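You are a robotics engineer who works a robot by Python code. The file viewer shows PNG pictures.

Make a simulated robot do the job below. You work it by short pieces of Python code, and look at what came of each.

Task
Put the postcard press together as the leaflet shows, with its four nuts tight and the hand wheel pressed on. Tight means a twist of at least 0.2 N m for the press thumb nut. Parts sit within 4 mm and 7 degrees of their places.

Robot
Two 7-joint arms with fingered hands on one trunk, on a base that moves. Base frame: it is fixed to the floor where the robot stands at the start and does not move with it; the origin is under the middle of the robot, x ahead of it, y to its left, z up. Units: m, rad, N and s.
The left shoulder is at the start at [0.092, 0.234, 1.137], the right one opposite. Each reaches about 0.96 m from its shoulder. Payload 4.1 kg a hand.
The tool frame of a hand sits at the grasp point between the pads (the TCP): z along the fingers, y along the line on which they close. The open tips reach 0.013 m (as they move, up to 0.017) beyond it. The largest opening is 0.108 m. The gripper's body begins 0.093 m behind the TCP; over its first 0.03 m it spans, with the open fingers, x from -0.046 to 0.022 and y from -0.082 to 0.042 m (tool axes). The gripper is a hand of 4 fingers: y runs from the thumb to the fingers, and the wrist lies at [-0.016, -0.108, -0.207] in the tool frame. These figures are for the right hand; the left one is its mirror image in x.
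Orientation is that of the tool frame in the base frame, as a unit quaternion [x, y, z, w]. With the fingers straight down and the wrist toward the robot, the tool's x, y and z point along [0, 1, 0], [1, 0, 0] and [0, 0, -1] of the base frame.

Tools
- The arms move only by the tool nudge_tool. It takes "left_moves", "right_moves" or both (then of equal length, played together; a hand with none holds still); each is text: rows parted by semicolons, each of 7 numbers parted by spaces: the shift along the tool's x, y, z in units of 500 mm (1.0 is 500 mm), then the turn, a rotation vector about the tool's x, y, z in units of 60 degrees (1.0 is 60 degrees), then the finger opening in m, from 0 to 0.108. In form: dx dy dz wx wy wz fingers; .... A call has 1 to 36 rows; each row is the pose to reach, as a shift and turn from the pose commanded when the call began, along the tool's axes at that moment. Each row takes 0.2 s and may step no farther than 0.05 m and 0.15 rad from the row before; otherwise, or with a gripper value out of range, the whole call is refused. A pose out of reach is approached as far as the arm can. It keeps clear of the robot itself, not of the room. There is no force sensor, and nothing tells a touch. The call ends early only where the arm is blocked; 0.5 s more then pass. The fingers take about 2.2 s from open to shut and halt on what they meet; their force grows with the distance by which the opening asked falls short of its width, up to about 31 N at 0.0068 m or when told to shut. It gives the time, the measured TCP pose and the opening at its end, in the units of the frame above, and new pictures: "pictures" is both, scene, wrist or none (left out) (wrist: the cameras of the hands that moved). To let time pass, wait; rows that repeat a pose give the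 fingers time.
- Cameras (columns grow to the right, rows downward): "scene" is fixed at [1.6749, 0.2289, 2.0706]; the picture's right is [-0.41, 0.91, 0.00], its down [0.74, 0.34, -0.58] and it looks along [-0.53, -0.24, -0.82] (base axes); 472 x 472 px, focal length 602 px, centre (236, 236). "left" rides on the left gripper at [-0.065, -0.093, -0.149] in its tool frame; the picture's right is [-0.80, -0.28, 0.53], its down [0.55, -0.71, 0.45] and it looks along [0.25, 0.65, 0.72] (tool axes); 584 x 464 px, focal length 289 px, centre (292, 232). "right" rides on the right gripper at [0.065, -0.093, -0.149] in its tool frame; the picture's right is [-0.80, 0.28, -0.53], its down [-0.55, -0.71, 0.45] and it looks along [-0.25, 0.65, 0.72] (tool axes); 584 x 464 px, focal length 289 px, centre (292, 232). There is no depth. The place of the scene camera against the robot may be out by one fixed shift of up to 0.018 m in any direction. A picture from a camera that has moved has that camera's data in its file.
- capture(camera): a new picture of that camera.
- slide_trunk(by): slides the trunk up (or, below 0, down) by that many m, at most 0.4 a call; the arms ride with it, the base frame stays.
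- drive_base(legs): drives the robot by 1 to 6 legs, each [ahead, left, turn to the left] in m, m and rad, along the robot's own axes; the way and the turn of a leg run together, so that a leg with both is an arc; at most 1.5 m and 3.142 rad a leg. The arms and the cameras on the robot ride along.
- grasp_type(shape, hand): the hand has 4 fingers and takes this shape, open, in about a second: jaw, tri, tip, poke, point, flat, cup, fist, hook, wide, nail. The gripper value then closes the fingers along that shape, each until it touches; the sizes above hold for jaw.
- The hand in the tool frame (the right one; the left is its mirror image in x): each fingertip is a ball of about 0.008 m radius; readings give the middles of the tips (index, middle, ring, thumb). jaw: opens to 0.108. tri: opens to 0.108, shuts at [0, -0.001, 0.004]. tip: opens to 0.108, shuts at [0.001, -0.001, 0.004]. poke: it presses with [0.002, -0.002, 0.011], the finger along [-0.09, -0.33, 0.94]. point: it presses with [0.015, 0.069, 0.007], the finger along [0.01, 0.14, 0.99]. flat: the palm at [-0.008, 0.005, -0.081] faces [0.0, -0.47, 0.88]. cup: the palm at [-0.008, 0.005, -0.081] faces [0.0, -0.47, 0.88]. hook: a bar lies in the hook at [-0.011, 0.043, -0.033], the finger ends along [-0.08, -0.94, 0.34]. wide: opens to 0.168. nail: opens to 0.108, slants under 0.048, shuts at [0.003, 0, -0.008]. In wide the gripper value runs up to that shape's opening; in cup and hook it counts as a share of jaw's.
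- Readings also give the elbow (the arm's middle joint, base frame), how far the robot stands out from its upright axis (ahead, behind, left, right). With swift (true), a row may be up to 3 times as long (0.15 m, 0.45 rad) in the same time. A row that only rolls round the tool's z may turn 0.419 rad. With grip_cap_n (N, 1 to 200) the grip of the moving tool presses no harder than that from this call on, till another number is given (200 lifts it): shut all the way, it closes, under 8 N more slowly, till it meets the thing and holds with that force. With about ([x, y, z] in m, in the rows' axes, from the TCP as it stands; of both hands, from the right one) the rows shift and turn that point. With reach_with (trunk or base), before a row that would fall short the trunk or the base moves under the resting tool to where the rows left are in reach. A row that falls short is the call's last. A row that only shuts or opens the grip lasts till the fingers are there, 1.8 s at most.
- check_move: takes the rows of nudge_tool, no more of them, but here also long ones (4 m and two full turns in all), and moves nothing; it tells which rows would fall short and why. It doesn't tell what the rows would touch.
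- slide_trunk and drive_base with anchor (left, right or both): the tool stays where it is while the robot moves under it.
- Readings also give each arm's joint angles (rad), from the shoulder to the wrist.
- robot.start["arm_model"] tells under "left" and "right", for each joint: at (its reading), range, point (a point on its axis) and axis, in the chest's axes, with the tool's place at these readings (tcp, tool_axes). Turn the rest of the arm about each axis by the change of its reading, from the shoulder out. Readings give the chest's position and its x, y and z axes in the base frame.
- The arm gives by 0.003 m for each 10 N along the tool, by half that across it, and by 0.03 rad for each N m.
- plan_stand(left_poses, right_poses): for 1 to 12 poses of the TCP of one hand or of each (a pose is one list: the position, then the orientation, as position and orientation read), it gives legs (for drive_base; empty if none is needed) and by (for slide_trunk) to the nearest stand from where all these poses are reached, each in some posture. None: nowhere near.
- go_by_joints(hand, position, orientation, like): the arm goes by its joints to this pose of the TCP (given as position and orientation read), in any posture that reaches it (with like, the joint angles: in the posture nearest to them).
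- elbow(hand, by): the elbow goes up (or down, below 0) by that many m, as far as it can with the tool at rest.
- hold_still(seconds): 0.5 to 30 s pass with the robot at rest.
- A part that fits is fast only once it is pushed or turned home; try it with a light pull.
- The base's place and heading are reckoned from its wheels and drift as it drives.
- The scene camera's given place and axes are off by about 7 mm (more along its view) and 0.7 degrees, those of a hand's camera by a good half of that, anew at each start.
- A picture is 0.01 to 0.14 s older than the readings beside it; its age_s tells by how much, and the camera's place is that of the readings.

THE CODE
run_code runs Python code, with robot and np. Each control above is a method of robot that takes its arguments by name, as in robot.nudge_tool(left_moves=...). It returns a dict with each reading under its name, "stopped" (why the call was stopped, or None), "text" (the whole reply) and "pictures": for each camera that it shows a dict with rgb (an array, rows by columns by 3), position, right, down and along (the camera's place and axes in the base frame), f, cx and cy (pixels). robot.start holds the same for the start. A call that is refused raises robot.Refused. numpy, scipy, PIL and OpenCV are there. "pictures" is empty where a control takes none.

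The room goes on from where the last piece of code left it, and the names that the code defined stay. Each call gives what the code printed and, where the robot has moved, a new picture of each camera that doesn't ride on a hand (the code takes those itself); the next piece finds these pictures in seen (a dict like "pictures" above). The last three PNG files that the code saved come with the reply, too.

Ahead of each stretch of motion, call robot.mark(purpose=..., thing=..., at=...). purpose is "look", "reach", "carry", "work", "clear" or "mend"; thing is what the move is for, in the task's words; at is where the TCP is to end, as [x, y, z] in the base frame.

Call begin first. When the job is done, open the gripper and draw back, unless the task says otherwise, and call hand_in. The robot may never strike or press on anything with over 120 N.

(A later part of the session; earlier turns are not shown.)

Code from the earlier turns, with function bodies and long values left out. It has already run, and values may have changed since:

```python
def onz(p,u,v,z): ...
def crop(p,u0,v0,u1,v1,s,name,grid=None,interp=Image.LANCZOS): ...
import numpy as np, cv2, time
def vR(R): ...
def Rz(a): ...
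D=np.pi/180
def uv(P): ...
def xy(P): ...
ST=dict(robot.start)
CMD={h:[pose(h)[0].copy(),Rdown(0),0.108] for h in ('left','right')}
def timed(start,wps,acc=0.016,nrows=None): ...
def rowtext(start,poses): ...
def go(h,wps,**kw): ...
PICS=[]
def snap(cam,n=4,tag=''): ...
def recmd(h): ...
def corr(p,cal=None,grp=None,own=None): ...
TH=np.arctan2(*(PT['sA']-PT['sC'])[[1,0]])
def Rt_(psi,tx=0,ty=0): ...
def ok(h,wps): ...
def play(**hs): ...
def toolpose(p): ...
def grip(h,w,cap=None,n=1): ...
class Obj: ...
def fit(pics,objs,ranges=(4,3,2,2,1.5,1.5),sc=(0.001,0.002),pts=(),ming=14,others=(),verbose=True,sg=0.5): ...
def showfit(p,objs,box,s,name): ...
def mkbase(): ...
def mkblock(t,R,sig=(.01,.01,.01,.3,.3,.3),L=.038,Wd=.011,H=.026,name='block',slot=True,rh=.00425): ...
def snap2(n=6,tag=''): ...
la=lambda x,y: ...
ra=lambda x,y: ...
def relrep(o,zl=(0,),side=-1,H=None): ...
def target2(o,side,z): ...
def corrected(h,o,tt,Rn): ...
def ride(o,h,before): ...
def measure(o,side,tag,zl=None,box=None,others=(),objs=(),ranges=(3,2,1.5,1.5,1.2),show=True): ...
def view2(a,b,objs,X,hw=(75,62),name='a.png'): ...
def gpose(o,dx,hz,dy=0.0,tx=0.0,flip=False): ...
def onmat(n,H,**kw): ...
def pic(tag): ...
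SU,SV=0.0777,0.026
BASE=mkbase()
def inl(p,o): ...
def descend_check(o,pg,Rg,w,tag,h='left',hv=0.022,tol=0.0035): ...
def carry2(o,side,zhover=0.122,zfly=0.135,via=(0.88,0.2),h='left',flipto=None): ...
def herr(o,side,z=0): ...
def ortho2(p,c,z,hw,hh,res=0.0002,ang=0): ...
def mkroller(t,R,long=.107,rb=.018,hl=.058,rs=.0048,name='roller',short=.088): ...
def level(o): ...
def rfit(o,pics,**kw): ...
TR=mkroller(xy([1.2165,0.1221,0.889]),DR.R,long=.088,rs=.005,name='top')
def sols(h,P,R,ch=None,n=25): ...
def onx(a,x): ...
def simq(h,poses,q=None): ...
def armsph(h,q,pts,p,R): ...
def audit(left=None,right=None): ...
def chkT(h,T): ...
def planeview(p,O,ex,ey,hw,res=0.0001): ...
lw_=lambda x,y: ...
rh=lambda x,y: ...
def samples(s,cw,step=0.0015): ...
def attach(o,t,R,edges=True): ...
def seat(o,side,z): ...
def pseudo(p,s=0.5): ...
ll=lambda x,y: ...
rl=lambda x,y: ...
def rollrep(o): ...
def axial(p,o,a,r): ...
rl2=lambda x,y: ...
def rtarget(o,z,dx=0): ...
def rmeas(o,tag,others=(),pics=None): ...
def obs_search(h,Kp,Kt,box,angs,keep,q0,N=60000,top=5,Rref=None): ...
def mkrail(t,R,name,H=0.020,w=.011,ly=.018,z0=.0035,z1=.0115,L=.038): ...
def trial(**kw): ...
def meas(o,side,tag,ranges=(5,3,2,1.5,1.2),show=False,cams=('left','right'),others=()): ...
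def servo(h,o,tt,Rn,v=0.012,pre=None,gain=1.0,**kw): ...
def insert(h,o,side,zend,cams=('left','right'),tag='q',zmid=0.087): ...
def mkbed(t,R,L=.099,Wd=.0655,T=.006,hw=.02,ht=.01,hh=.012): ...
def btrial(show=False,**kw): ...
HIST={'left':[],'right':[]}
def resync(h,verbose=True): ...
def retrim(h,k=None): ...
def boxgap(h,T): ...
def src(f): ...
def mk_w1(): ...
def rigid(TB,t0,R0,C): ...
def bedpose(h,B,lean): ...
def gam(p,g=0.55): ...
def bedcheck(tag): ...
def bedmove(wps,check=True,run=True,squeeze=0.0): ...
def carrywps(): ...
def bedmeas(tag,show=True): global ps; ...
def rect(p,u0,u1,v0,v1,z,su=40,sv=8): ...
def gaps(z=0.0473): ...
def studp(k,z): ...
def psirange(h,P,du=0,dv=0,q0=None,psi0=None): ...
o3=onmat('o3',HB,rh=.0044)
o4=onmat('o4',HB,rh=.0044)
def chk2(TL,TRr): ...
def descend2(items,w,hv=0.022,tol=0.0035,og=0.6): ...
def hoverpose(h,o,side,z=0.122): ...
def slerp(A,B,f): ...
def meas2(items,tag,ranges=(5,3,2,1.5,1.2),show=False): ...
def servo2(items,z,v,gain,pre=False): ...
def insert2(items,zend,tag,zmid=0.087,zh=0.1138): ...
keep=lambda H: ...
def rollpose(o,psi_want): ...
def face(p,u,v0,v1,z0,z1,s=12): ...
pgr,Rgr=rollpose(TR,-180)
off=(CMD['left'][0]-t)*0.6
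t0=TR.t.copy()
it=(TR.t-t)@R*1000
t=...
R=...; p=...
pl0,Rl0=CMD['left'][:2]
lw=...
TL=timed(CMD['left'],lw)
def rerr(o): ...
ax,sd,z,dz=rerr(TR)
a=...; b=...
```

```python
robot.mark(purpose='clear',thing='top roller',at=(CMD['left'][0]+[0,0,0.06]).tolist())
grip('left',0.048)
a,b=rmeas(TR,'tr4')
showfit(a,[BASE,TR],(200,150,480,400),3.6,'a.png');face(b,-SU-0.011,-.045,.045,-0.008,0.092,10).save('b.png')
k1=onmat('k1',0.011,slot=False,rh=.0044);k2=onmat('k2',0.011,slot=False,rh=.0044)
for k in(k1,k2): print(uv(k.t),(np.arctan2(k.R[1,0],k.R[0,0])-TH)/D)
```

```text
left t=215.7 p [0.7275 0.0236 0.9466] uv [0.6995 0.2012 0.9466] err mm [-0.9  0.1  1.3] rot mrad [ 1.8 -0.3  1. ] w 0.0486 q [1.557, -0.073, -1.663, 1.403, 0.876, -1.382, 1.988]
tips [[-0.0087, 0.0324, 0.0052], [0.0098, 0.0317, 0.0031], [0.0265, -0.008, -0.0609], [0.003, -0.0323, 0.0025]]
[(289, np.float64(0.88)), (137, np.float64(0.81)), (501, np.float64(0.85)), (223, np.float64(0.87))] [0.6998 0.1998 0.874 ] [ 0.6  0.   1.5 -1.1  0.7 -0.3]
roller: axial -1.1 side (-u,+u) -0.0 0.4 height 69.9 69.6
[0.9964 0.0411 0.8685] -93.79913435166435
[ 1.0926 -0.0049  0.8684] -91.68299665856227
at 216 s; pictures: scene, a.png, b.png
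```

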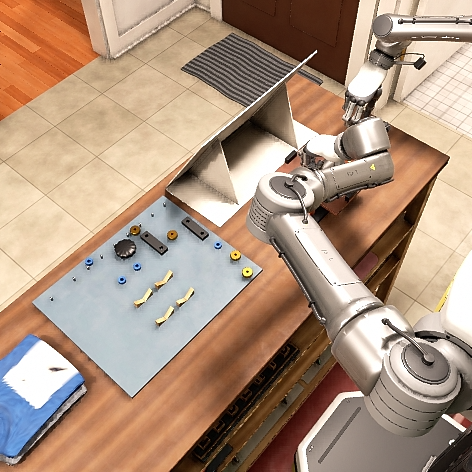

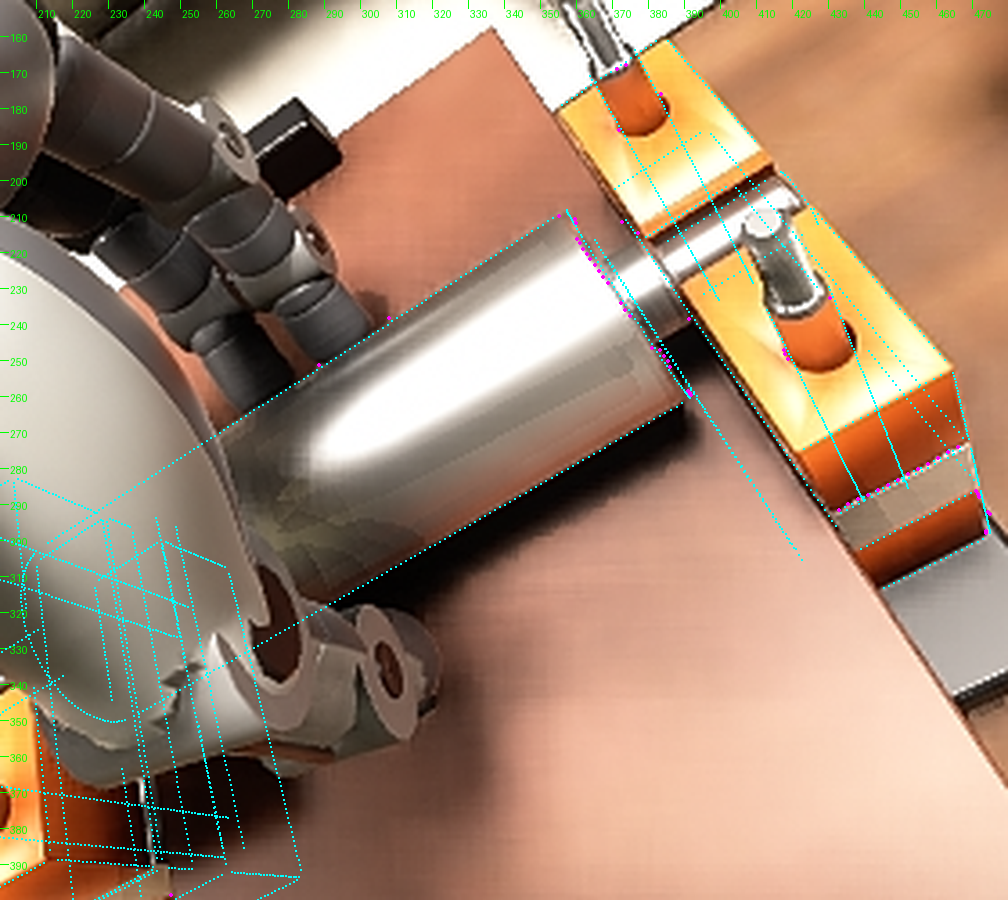

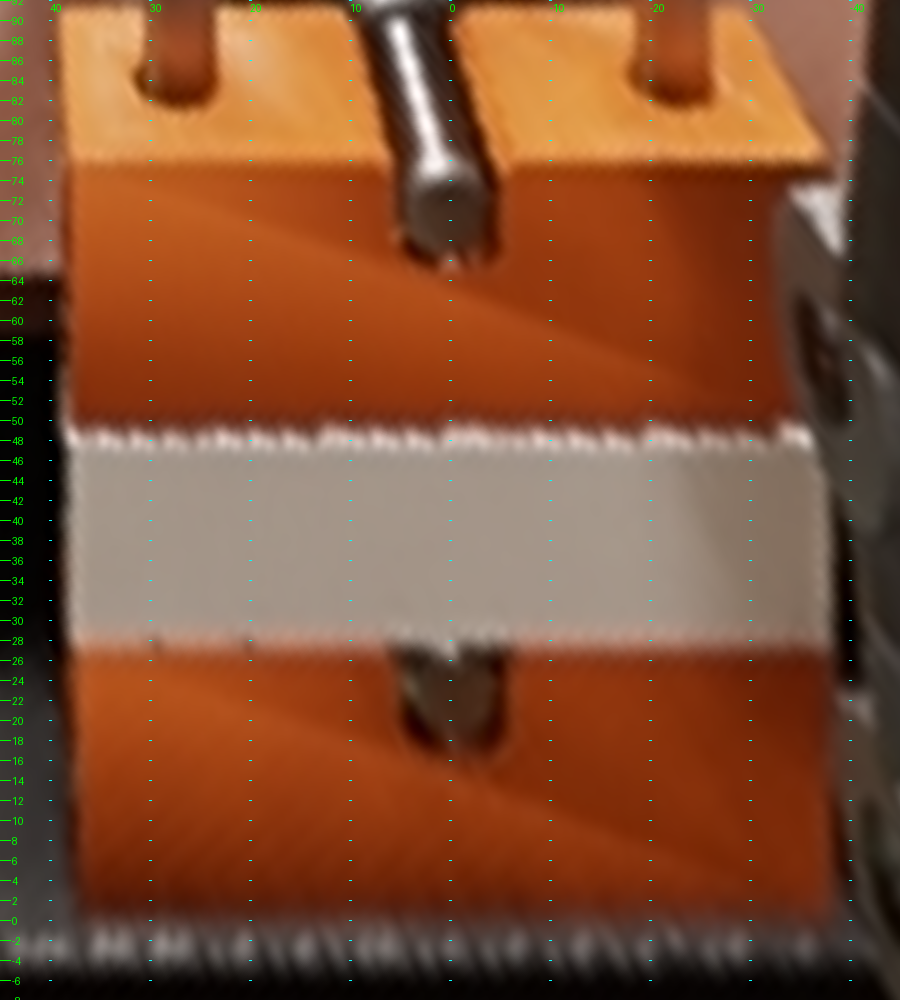

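```python
BASE.occl.append((np.array([-.058,-.013,.057]),np.array([.058,.013,.083])));BASE.occl.append((np.array([-.058,-.007,.053]),np.array([.058,.007,.0865])));BASE.occl.append((np.array([-.058,-.0168,.063]),np.array([.058,.0168,.0765])))
pg,Rg=gpose(k2,0.010,0.0082);print(uv(pg),(np.arctan2(Rg[1,1],Rg[0,1])-TH)/D)
pl0,Rl0=CMD['left'][:2]
lw=[dict(p=pl0+[0,0,0.075],v=0.025,r=0.025),dict(p=xy([1.02,0.17,1.015]),R=slerp(Rl0,Rg,0.8),w=0.04,r=0.07),dict(p=pg+[0,0,0.055],R=Rg,w=0.04)]
TL=timed(CMD['left'],lw);audit(TL,None);print(boxgap('left',TL))
if ok('left',lw):
    robot.mark(purpose='reach',thing='first black cap',at=pg.tolist())
    play(left=TL);resync('left')
    p=gam(snap('left',5,'lk2'));fit([p],[k2],sc=(1e-5,1e-5));showfit(p,[k2],(230,180,430,380),5,'a.png');crop(p,150,100,584,464,2.3,'b.png',grid=20)
```

```text
[ 1.0923 -0.0144  0.8804] 178.31700334143773
left ik err 0.0005 margin 0.33 end q [ 1.32  0.38 -1.08  0.54  1.95 -1.29 -1.35] leaflet gap 0.068
right ik err 0.0000 margin 0.52 end q [ 0.72  1.28 -0.73  1.39  2.06 -1.35 -1.36] leaflet gap 0.099
arm gap 0.112
0.06574030192302857
19 rows; every row is in reach
left fingertips at the last pose, as now bent (base frame): [[1.026, -0.265, 0.93], [1.022, -0.282, 0.931], [1.055, -0.31, 0.996], [1.085, -0.294, 0.932]]
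left t=220.1 p [ 1.0562 -0.2827  0.9371] uv [ 1.0933 -0.0152  0.9371] err mm [ 0.7 -1.   1.7] rot mrad [-8.   4.   3.2] w 0.04 q [1.368, 0.463, -1.33, 0.658, 2.192, -1.189, -1.333]
left cam-derived minus cmd mm [0.3 0.5 1. ] mrad [-8.   3.1  5.9]
   lk2 k2 189 med|r| 0.11 in 0.98;
   k2 t [ 1.0919 -0.0062  0.8677] moved [-0.7 -1.3 -0.7  0.  -0.   4.9] sd [0.3 0.1 0.6 0.1 0.1 1.8]
   own lk2 [ 0.  0.  0.  0.  0. -0.]
at 220 s; pictures: scene, a.png, b.png
```

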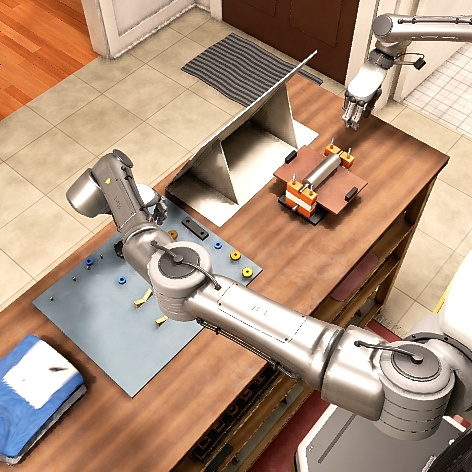

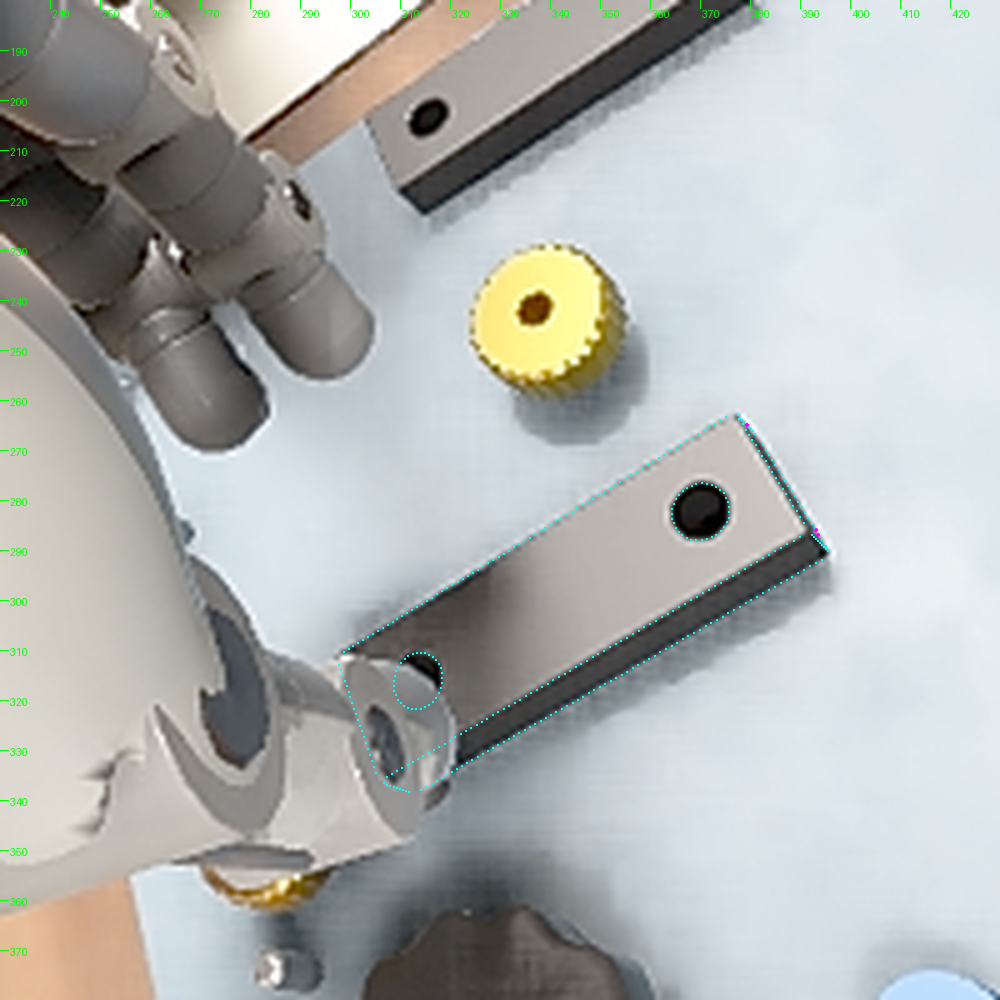

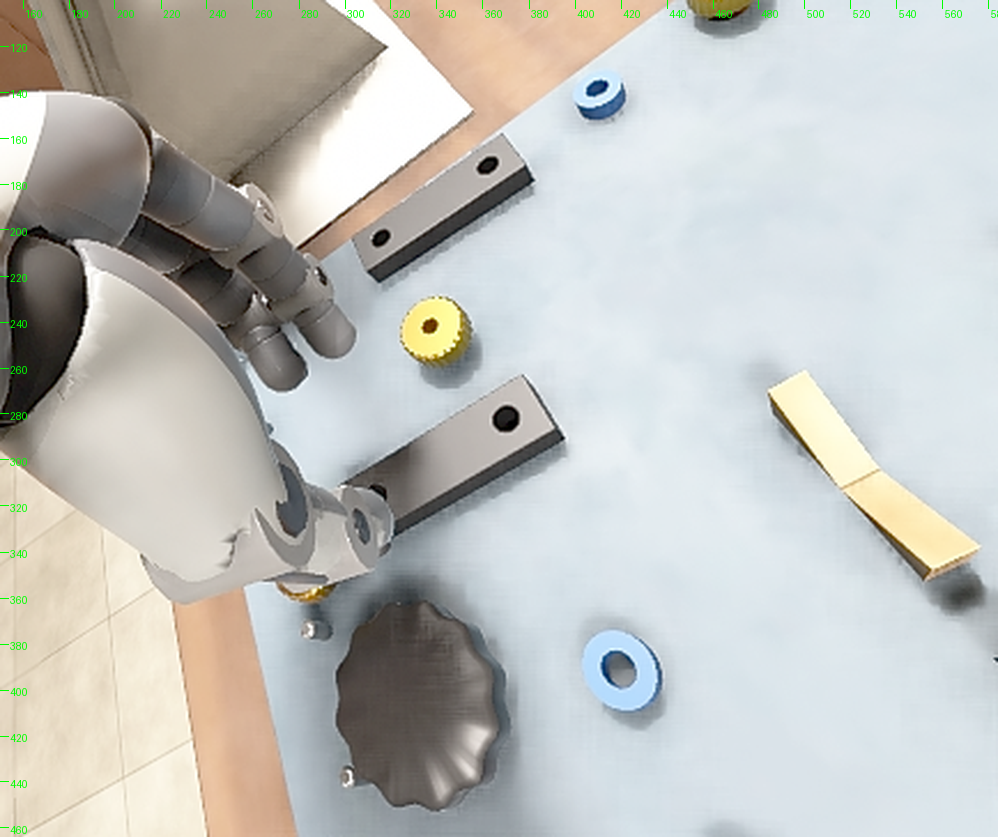

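```python
def pickcap(k,dx,w=0.034):
    k.t[2]=0.8682;pg,Rg=gpose(k,dx,0.0080)
    if not descend2({'left':(k,pg,Rg)},w): return False
    p=PICS[-1];t,R=toolpose(p);it=(k.t-t)@R
    if not 0.009<it[2]<0.0138: print('height off');return False
    grip('left',0.0,12)
    p=gam(snap('left',4,'lkg'));k.sig=np.array([.003,.003,.001,.02,.02,.05]);fit([p],[k],sc=(1e-5,1e-5),verbose=False);t,R=toolpose(p)
    print(inl(p,k),((k.t-t)@R*1000).round(1),(vR(R.T@k.R@np.diag([1,-1,-1]))/D).round(1));showfit(p,[k],(230,190,410,370),5,'a.png');return True
print(pickcap(k2,0.010))
```

```text
NOTE: stopped in row 5 (left hand): the arm was blocked; the commanded pose is now the measured one ['stopped in row 5 (left hand): the arm was blocked; the commanded pose is now the measured one']
left t=222.3 p [ 1.0407 -0.2743  0.8908] uv [ 1.0762 -0.0109  0.8908] err mm [-13.6   8.8  11.3] rot mrad [-23.   30.3 -14.6] w 0.0345 q [1.292, 0.37, -1.218, 0.552, 2.087, -1.178, -1.414]
clock: 222.3
left_position: [1.0407, -0.2743, 0.8908]
left_orientation: [-0.599, 0.801, 0.0, -0.019]
left_width: 0.0345
left_shape: tri
left_fingertips: [[-0.0086, 0.0246, 0.004], [0.0104, 0.0238, 0.0029], [0.028, -0.0084, -0.0597], [0.0022, -0.025, 0.0024]]
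left_joint angles: [1.292, 0.37, -1.218, 
Traceback (most recent call last):
  File "code121", line 3, in pickcap
    if not descend2({'left':(k,pg,Rg)},w): return False
           ~~~~~~~~^^^^^^^^^^^^^^^^^^^^^^
  File "code110", line 8, in descend2
    else: go(h,T[h])
          ~~^^^^^^^^
  File "code7", line 63, in go
    return play(**{h:timed(CMD[h],wps)},**kw)
  File "code31", line 24, in play
    print(r['text'][:300]); raise RuntimeError('move ended short')
                            ^^^^^^^^^^^^^^^^^^^^^^^^^^^^^^^^^^^^^^
RuntimeError: move ended short
at 222 s; pictures: scene
```

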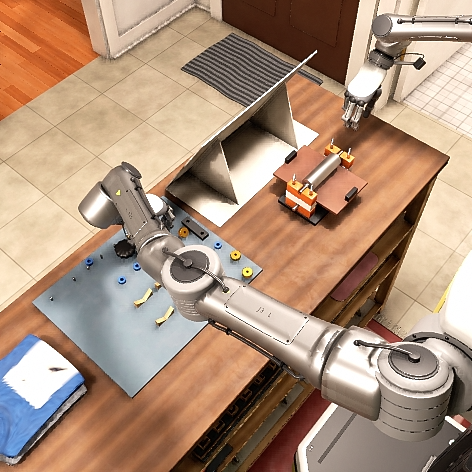

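```python
p=gam(snap('left',5,'lk2x'));crop(p,150,100,584,464,2.6,'a.png',grid=20)
s=snap('scene',5,'sx');crop(s,70,160,250,320,6,'b.png',grid=20)
print({k:v for k,v in ST.items() if k.startswith('left') or 'chest' in k or k=='stopped'})
print(uv(recmd('left')[0]),uv(CMD['left'][0]))
```

```text
{'stopped': 'stopped in row 5 (left hand): the arm was blocked; the commanded pose is now the measured one', 'left_position': [1.0407, -0.2743, 0.8908], 'left_orientation': [-0.599, 0.801, 0.0, -0.019], 'left_width': 0.0345, 'left_shape': 'tri', 'left_fingertips': [[-0.0086, 0.0246, 0.004], [0.0104, 0.0238, 0.0029], [0.028, -0.0084, -0.0597], [0.0022, -0.025, 0.0024]], 'left_joint angles': [1.292, 0.37, -1.218, 0.552, 2.087, -1.178, -1.414], 'left_elbow': [1.271, -0.0287, 1.1925], 'chest position': [1.129, 0.4976, 1.2722], 'chest axes': [[-0.2375, -0.9713, 0.0118], [0.9714, -0.2375, -0.0009], [0.0037, 0.0113, 0.9999]], "left joints allow a turn about the tool's z of": [0.0, -0.524]}
[ 1.0773 -0.0094  0.8912] [ 1.0773 -0.0094  0.8912]
at 222 s; pictures: a.png, b.png
```

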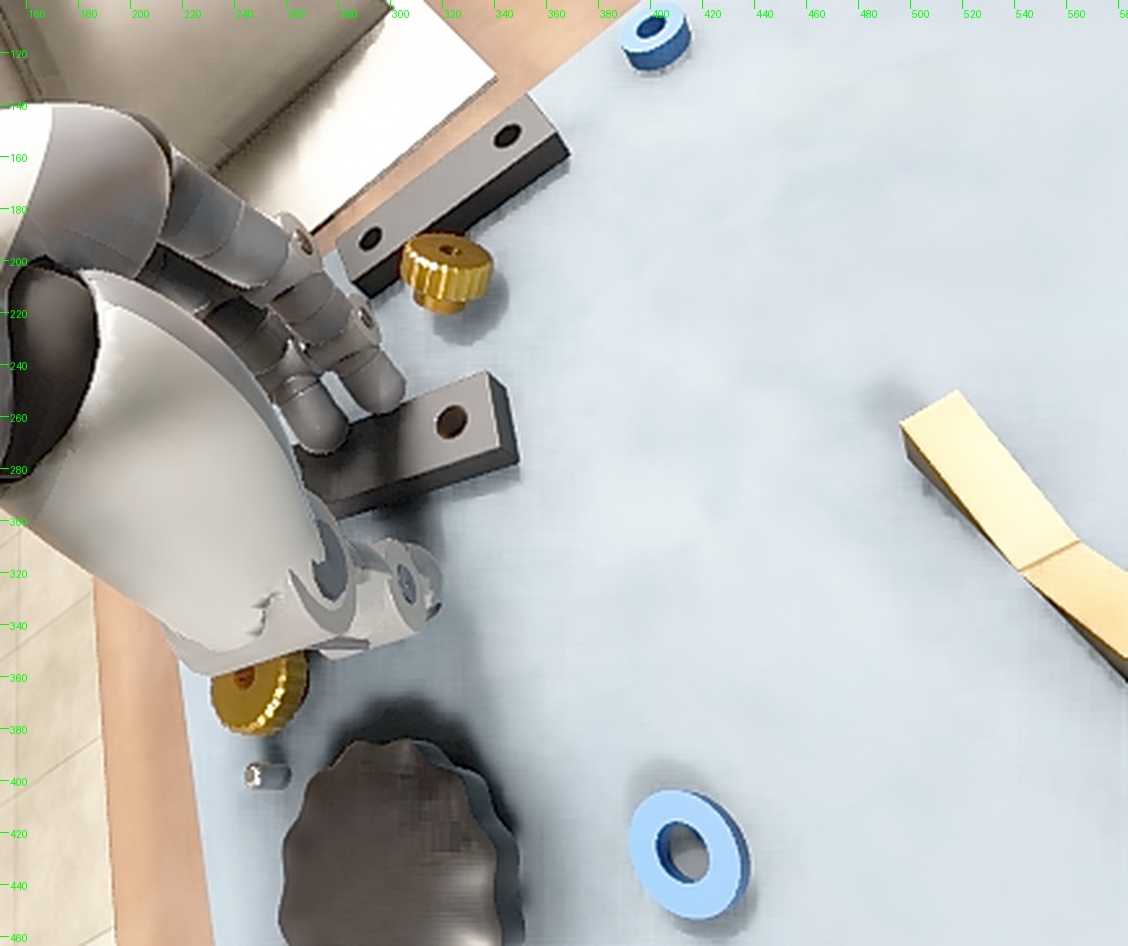

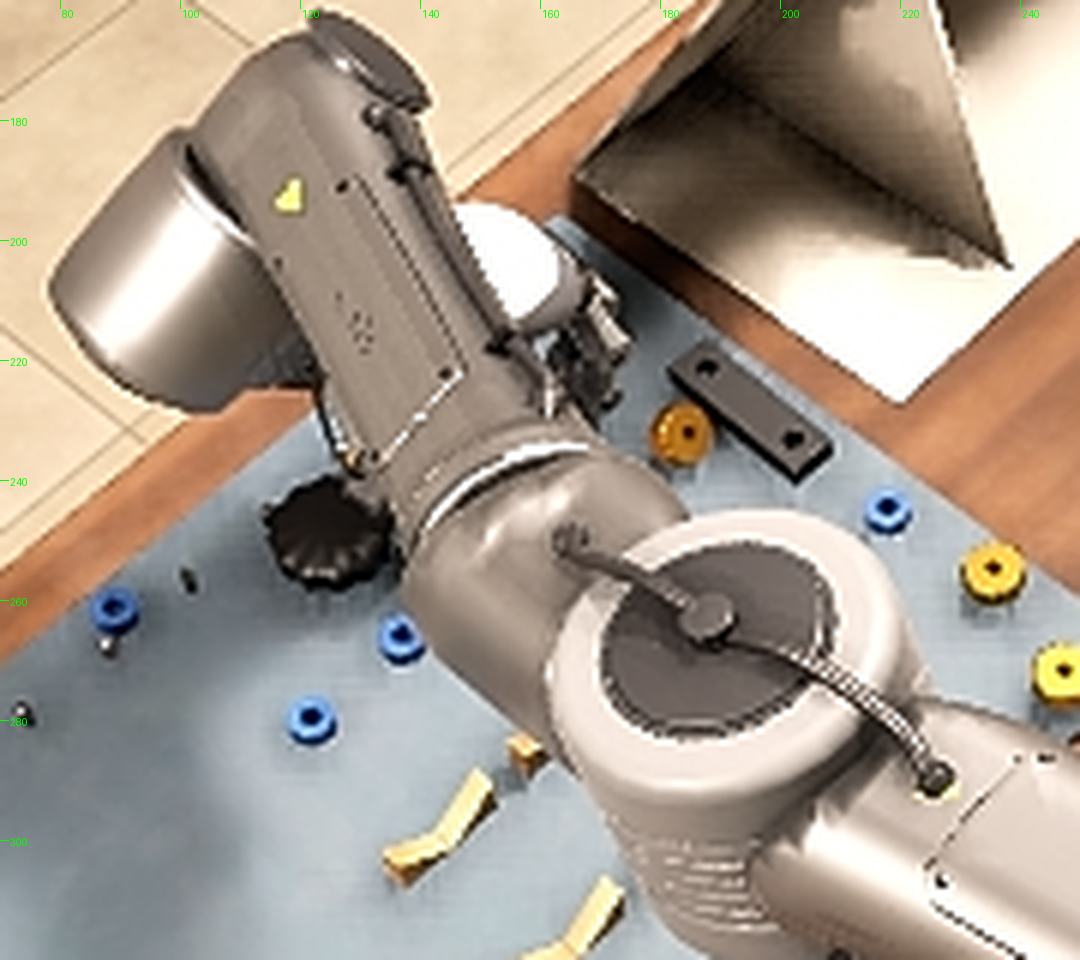

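```python
p=gam(snap('left',10,'lk2y'),0.7)
crop(p,270,125,380,235,9,'a.png',grid=10)
c=corr(p)
for q in[(323.5,262),(292.5,191),(345,151.5)]: print(q,uv(onz(c,*q,0.879)))
print('nut top',uv(onz(c,323,196,0.8845)))
k1t=k1.t.copy();k1.sig=np.array([.003,.003,.001,1e-4,1e-4,.03]);fit([p],[k1],sc=(1e-5,1e-5))
h=uv(onz(c,323.5,262,0.879));e1=uv(onz(c,337,243,0.879));e2=uv(onz(c,342,272,0.879));print(h,e1,e2)
ax=np.array([-(e2-e1)[1],(e2-e1)[0],0]);ax/=np.linalg.norm(ax);ax*=-np.sign(ax[1])
k2.t=xy([*(h+ax*SV)[:2],0.868]);k2.R=Rz(TH+np.arctan2(ax[1],ax[0]));k2.sig=np.array([.003,.003,.001,1e-4,1e-4,.06]);fit([p],[k2],sc=(1e-5,1e-5));print((np.arctan2(k2.R[1,0],k2.R[0,0])-TH)/D)
showfit(p,[k1,k2],(240,120,400,330),5,'b.png')
t,R=toolpose(p);print('tips',uv(np.array(ST['left_fingertips'])@R.T+t))
crop(s,170,210,215,255,20,'c.png',grid=10)
```

```text
(323.5, 262) [1.07   0.0112 0.879 ]
(292.5, 191) [0.9939 0.0153 0.879 ]
(345, 151.5) [0.9973 0.0672 0.879 ]
nut top [1.0266 0.035  0.8845]
   lk2y k1 221 med|r| 0.09 in 0.96;
   k1 t [0.9968 0.0409 0.8679] moved [ 0.3 -0.2 -0.5  0.  -0.   2. ] sd [0.3 0.1 0.2 0.1 0.1 2.1]
   own lk2y [-0.  0.  0.  0.  0. -0.]
[1.07   0.0112 0.879 ] [1.0639 0.0253 0.879 ] [1.0841 0.0188 0.879 ]
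   lk2y k2 147 med|r| 0.23 in 0.95;
   k2 t [ 1.0624 -0.0136  0.8681] moved [ 0.4 -0.1  0.1 -0.  -0.   2.5] sd [0.3 0.1 0.4 0.1 0.1 2.7]
   own lk2y [-0.  0. -0.  0.  0. -0.]
-107.71838664609997
tips [[ 1.0529  0.      0.8875]
 [ 1.053  -0.019   0.8891]
 [ 1.0859 -0.0358  0.9516]
 [ 1.1021 -0.0126  0.8884]]
at 222 s; pictures: a.png, b.png, c.png
```

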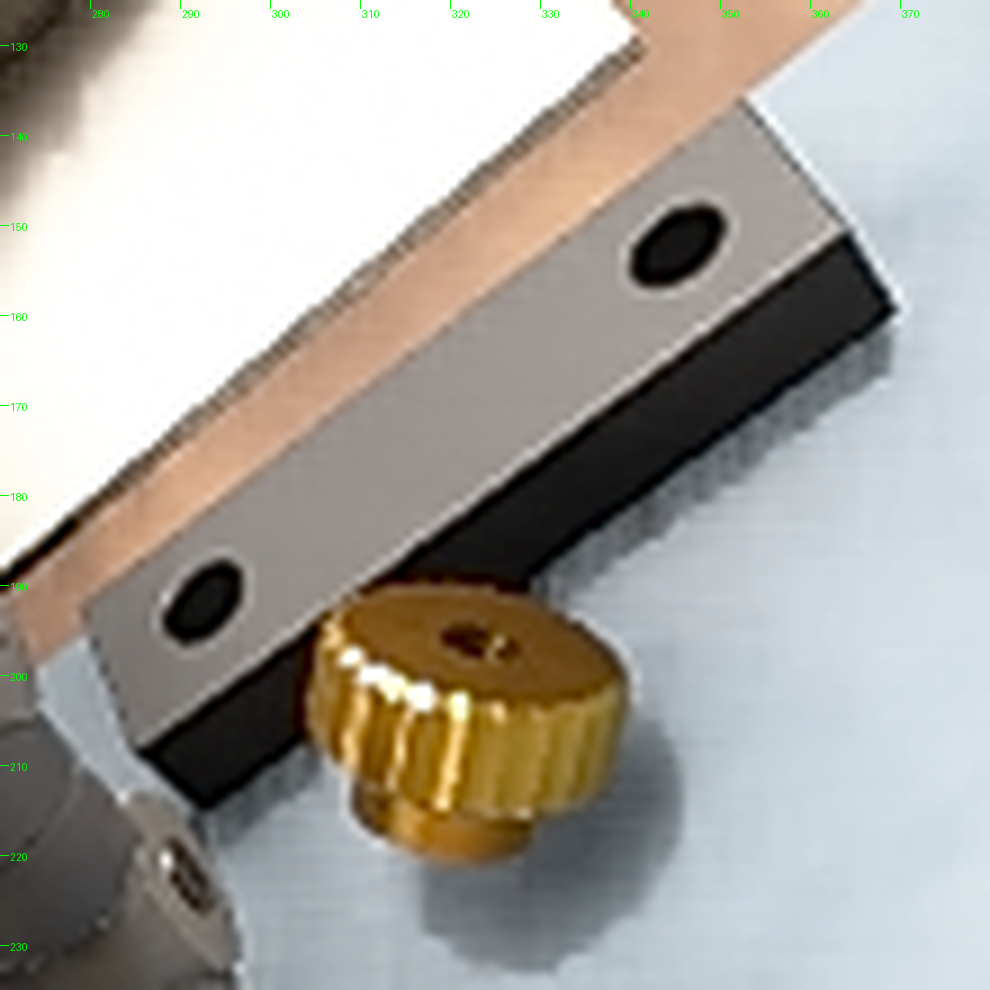

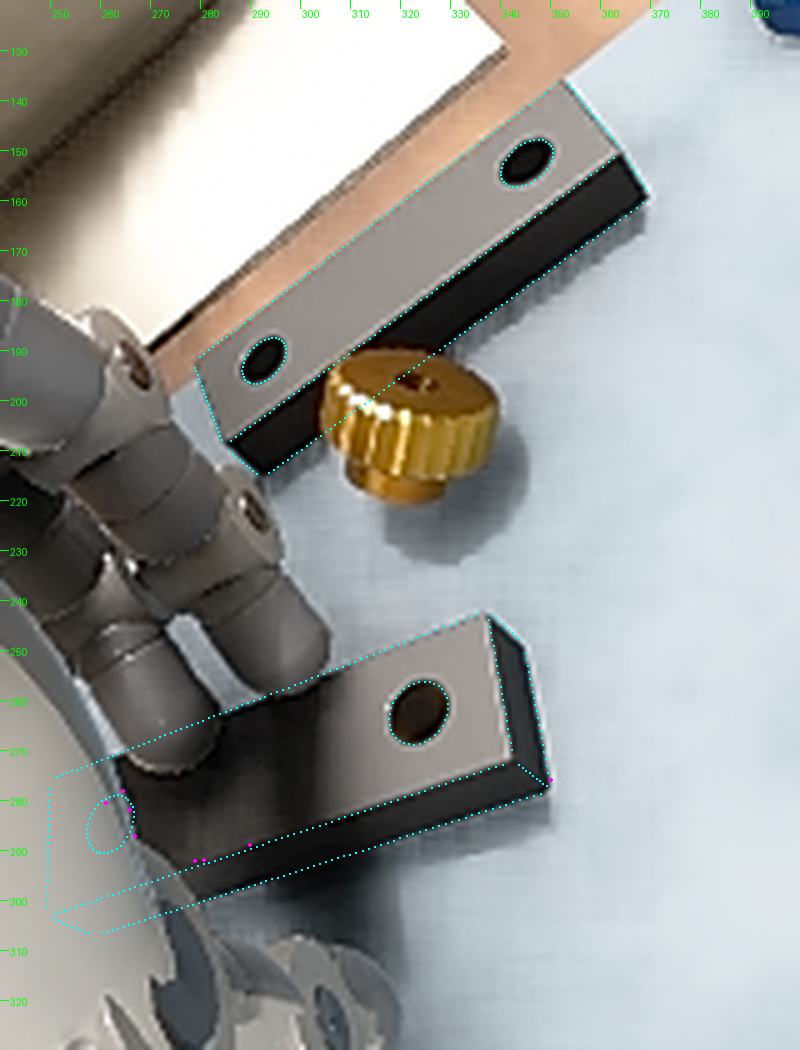

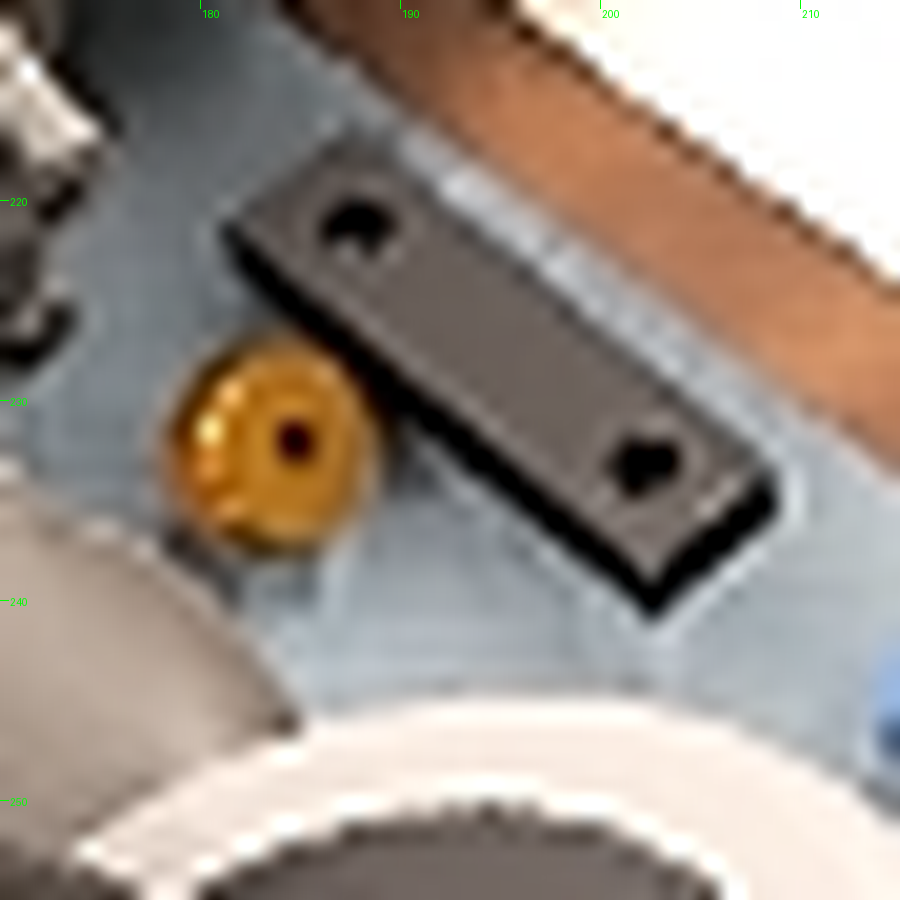

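```python
print([ (q['tag'],q['st']['chest position']) for q in PICS[-5:]])
for dx in(0.010,0.0,):
    pg,Rg=gpose(k2,dx,0.0080);pl0=CMD['left'][0]
    lw=[dict(p=pl0+[0,0,0.009],v=0.01,r=0.005),dict(p=pg+[0,0,0.02],R=Rg,r=0.004,v=0.012),dict(p=pg,v=0.01)]
    print(uv(pg),ok('left',lw));audit(timed(CMD['left'],lw),None)
```

```text
[('Rtr4', [1.1289, 0.4994, 1.273]), ('lk2', [1.1297, 0.4987, 1.2697]), ('lk2x', [1.129, 0.4976, 1.2722]), ('sx', [1.129, 0.4976, 1.2722]), ('lk2y', [1.129, 0.4976, 1.2722])]
6 rows; left hand would fall short: row 3, 4, 5, 6 (row 3: the arm is stretched; short by 0.01 m and 0.122 rad; no clear posture reaches the last pose from here; it does with the base 0.1 m ahead and 0.0 to the left; it does with the tool turned by [-0.506, -0.122, 0.0] rad about the base axes; with reach_with the robot looks for a place from which the rows are in reach)
left fingertips at the last pose, as now bent (base frame): [[1.005, -0.262, 0.873], [0.996, -0.278, 0.874], [1.013, -0.311, 0.935], [1.042, -0.298, 0.874]]
[ 1.0595 -0.0227  0.8799] False
left ik err 0.0361 margin 0.33 end q [ 1.26  0.2  -0.74  0.37  1.58 -1.42 -1.64] leaflet gap 0.049
right ik err 0.0000 margin 0.51 end q [ 0.88  1.35 -1.01  1.38  2.21 -1.24 -1.43] leaflet gap 0.099
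arm gap 0.341
6 rows; left hand would fall short: row 3, 4, 5, 6 (row 3: the arm is stretched; short by 0.006 m and 0.087 rad; the last pose is in reach with the trunk moved by -0.15 m; with reach_with the robot looks for a place from which the rows are in reach)
left fingertips at the last pose, as now bent (base frame): [[1.01, -0.253, 0.873], [1.001, -0.27, 0.874], [1.018, -0.303, 0.935], [1.047, -0.29, 0.874]]
[ 1.0626 -0.0132  0.8799] False
left ik err 0.0287 margin 0.33 end q [ 1.26  0.2  -0.74  0.37  1.59 -1.43 -1.65] leaflet gap 0.056
right ik err 0.0000 margin 0.51 end q [ 0.88  1.35 -1.01  1.38  2.21 -1.24 -1.43] leaflet gap 0.099
arm gap 0.341
at 222 s; pictures: scene
```

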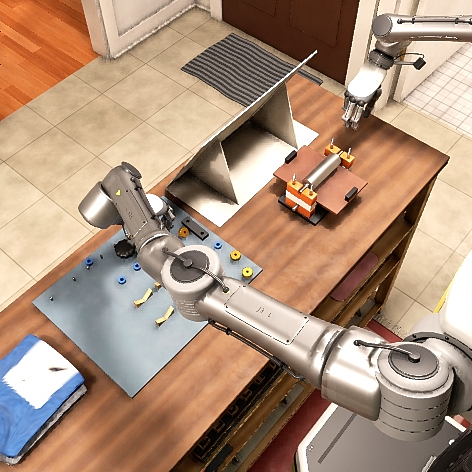

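```python
for psi in(-188,-184,-181,-178):
    Rg=Rt_(psi);pg=k2.t+[0,0,0.008]-Rg@[0.0005,0,0.0038]+xy([0,0.002,0]);pl0=CMD['left'][0]
    lw=[dict(p=pl0+[0,0,0.008],v=0.01,r=0.005,w=0.04),dict(p=pg+[0,0,0.019],R=Rg,r=0.004,v=0.012),dict(p=pg,v=0.01)]
    T=timed(CMD['left'],lw);r=robot.check_move(left_moves=rowtext(CMD['left'],T));print(psi,r['text'].split('\n')[0][:150],simq('left',T)[-1][0].round(2))
```

```text
-188 left hand would fall short: row 3, 4, 5 (row 3: the arm is stretched; short by 0.004 m and 0.017 rad; the last pose is in reach with the trunk moved b [ 1.25  0.21 -0.74  0.37  1.6  -1.36 -1.51]
-184 every row is in reach [ 1.25  0.22 -0.78  0.37  1.63 -1.32 -1.46]
-181 every row is in reach [ 1.26  0.23 -0.87  0.38  1.73 -1.28 -1.41]
-178 every row is in reach [ 1.27  0.28 -1.06  0.45  1.89 -1.2  -1.34]
at 222 s; pictures: scene
```

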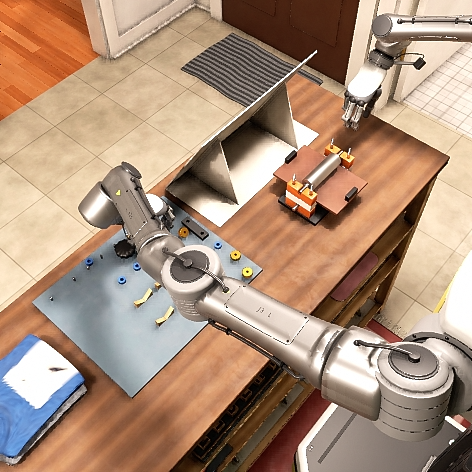

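```python
Rg=Rt_(-181);pg=k2.t+[0,0,0.008]-Rg@[0.0005,0,0.0038]+xy([0,0.001,0]);pl0=CMD['left'][0]
robot.mark(purpose='mend',thing='first black cap',at=pg.tolist())
go('left',[dict(p=pl0+[0,0,0.008],v=0.01,r=0.005,w=0.04),dict(p=pg+[0,0,0.018],R=Rg,v=0.012)]);HIST['left']=HIST['left'][-6:]
t,R=resync('left');p=gam(snap('left',4,'lk2z'));t0=k2.t.copy();k2.sig=np.array([.003,.003,.001,1e-4,1e-4,.05]);fit([p],[k2],sc=(1e-5,1e-5));t,R=toolpose(p);print(((k2.t-t)@R*1000).round(1))
if inl(p,k2)[1]>0.8 and np.linalg.norm(k2.t-t0)<0.004:
    pg=k2.t+[0,0,0.008]-Rg@[0.0005,0,0.0038]+xy([0,0.001,0]);pg[2]=0.5*(pg[2]+0.880)
    go('left',[dict(p=pg+(CMD['left'][0]-t)*0.8,v=0.008)]);resync('left')
    p=gam(snap('left',4,'lk2w'));fit([p],[k2],sc=(1e-5,1e-5));t,R=toolpose(p);print(((k2.t-t)@R*1000).round(1))
showfit(p,[k2],(230,190,410,370),5,'a.png')
```

```text
left t=223.5 p [ 1.0264 -0.2724  0.8947] uv [ 1.0619 -0.0125  0.8947] err mm [-0.7 -0.2 -3.2] rot mrad [-2.8  0.4  5.6] w 0.0392 q [1.314, 0.325, -1.215, 0.499, 2.065, -1.194, -1.368]
left cam-derived minus cmd mm [ 0.   1.7 -1.9] mrad [-3.4  1.4  5. ]
   lk2z k2 164 med|r| 0.19 in 0.93;
   k2 t [ 1.0613 -0.0135  0.868 ] moved [-1.2  0.1 -0.1  0.  -0.   2.4] sd [0.2 0.1 0.4 0.1 0.1 2.1]
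   own lk2z [ 0. -0.  0.  0.  0.  0.]
[ 3.   1.1 28. ]
NOTE: stopped in row 3 (left hand): the arm was blocked; the commanded pose is now the measured one ['stopped in row 3 (left hand): the arm was blocked; the commanded pose is now the measured one']
left t=224.9 p [ 1.0181 -0.2654  0.8859] uv [ 1.0521 -0.0078  0.8859] err mm [-7.5  7.7  4.5] rot mrad [-2.4  3.2 -8.7] w 0.0414 q [1.288, 0.3, -1.141, 0.503, 1.983, -1.199, -1.361]
clock: 224.9
left_position: [1.0181, -0.2654, 0.8859]
left_orientation: [-0.604, 0.797, 0.0, -0.002]
left_width: 0.0414
left_shape: tri
left_fingertips: [[-0.0092, 0.0278, 0.0036], [0.0088, 0.0288, 0.004], [0.028, -0.0084, -0.0597], [0.0021, -0.0296, 0.0027]]
left_joint angles: [1.288, 0.3, -1.141, 
Traceback (most recent call last):
  File "code126", line 7, in <module>
    go('left',[dict(p=pg+(CMD['left'][0]-t)*0.8,v=0.008)]);resync('left')
    ~~^^^^^^^^^^^^^^^^^^^^^^^^^^^^^^^^^^^^^^^^^^^^^^^^^^^^
  File "code7", line 63, in go
    return play(**{h:timed(CMD[h],wps)},**kw)
  File "code31", line 24, in play
    print(r['text'][:300]); raise RuntimeError('move ended short')
                            ^^^^^^^^^^^^^^^^^^^^^^^^^^^^^^^^^^^^^^
RuntimeError: move ended short
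at 225 s; pictures: scene
```

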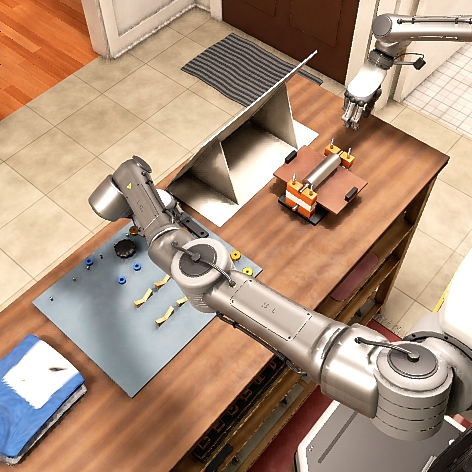

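```python
p=gam(snap('left',5,'lk2v'),0.7);t0=k2.t.copy();fit([p],[k2],ranges=(14,10,6,3,2,1.2),sc=(1e-5,1e-5));showfit(p,[k2],(200,130,440,400),4,'a.png')
s=snap('scene',5,'sx2');crop(s,60,130,330,400,4,'b.png',grid=20)
pr=snap('right',4,'rx2');crop(pr,250,0,584,260,3.2,'c.png',grid=20)
t,R=toolpose(p);print(uv(t),uv(np.array(ST['left_fingertips'])@R.T+t),ST['chest position'],uv(np.array(ST['left_elbow'])))
print(ST['text'][:1500] if 'text' in ST else '')
```

```text
lk2v k2 49 med|r| 0.57 in 0.53;
   k2 t [ 1.054  -0.0229  0.8689] moved [-7.3 -9.3  1.   0.  -0.  33.1] sd [0.5 0.2 0.8 0.1 0.1 8.7]
   own lk2v [ 0.  0. -0.  0. -0. -0.]
[ 1.0526 -0.007   0.8845] [[ 1.025   0.0028  0.8809]
 [ 1.0236 -0.0151  0.8806]
 [ 1.0605 -0.0351  0.9442]
 [ 1.0821 -0.0097  0.8817]] [1.1289, 0.4976, 1.2733] [1.2111 0.2844 1.1861]
at 225 s; pictures: a.png, b.png, c.png
```

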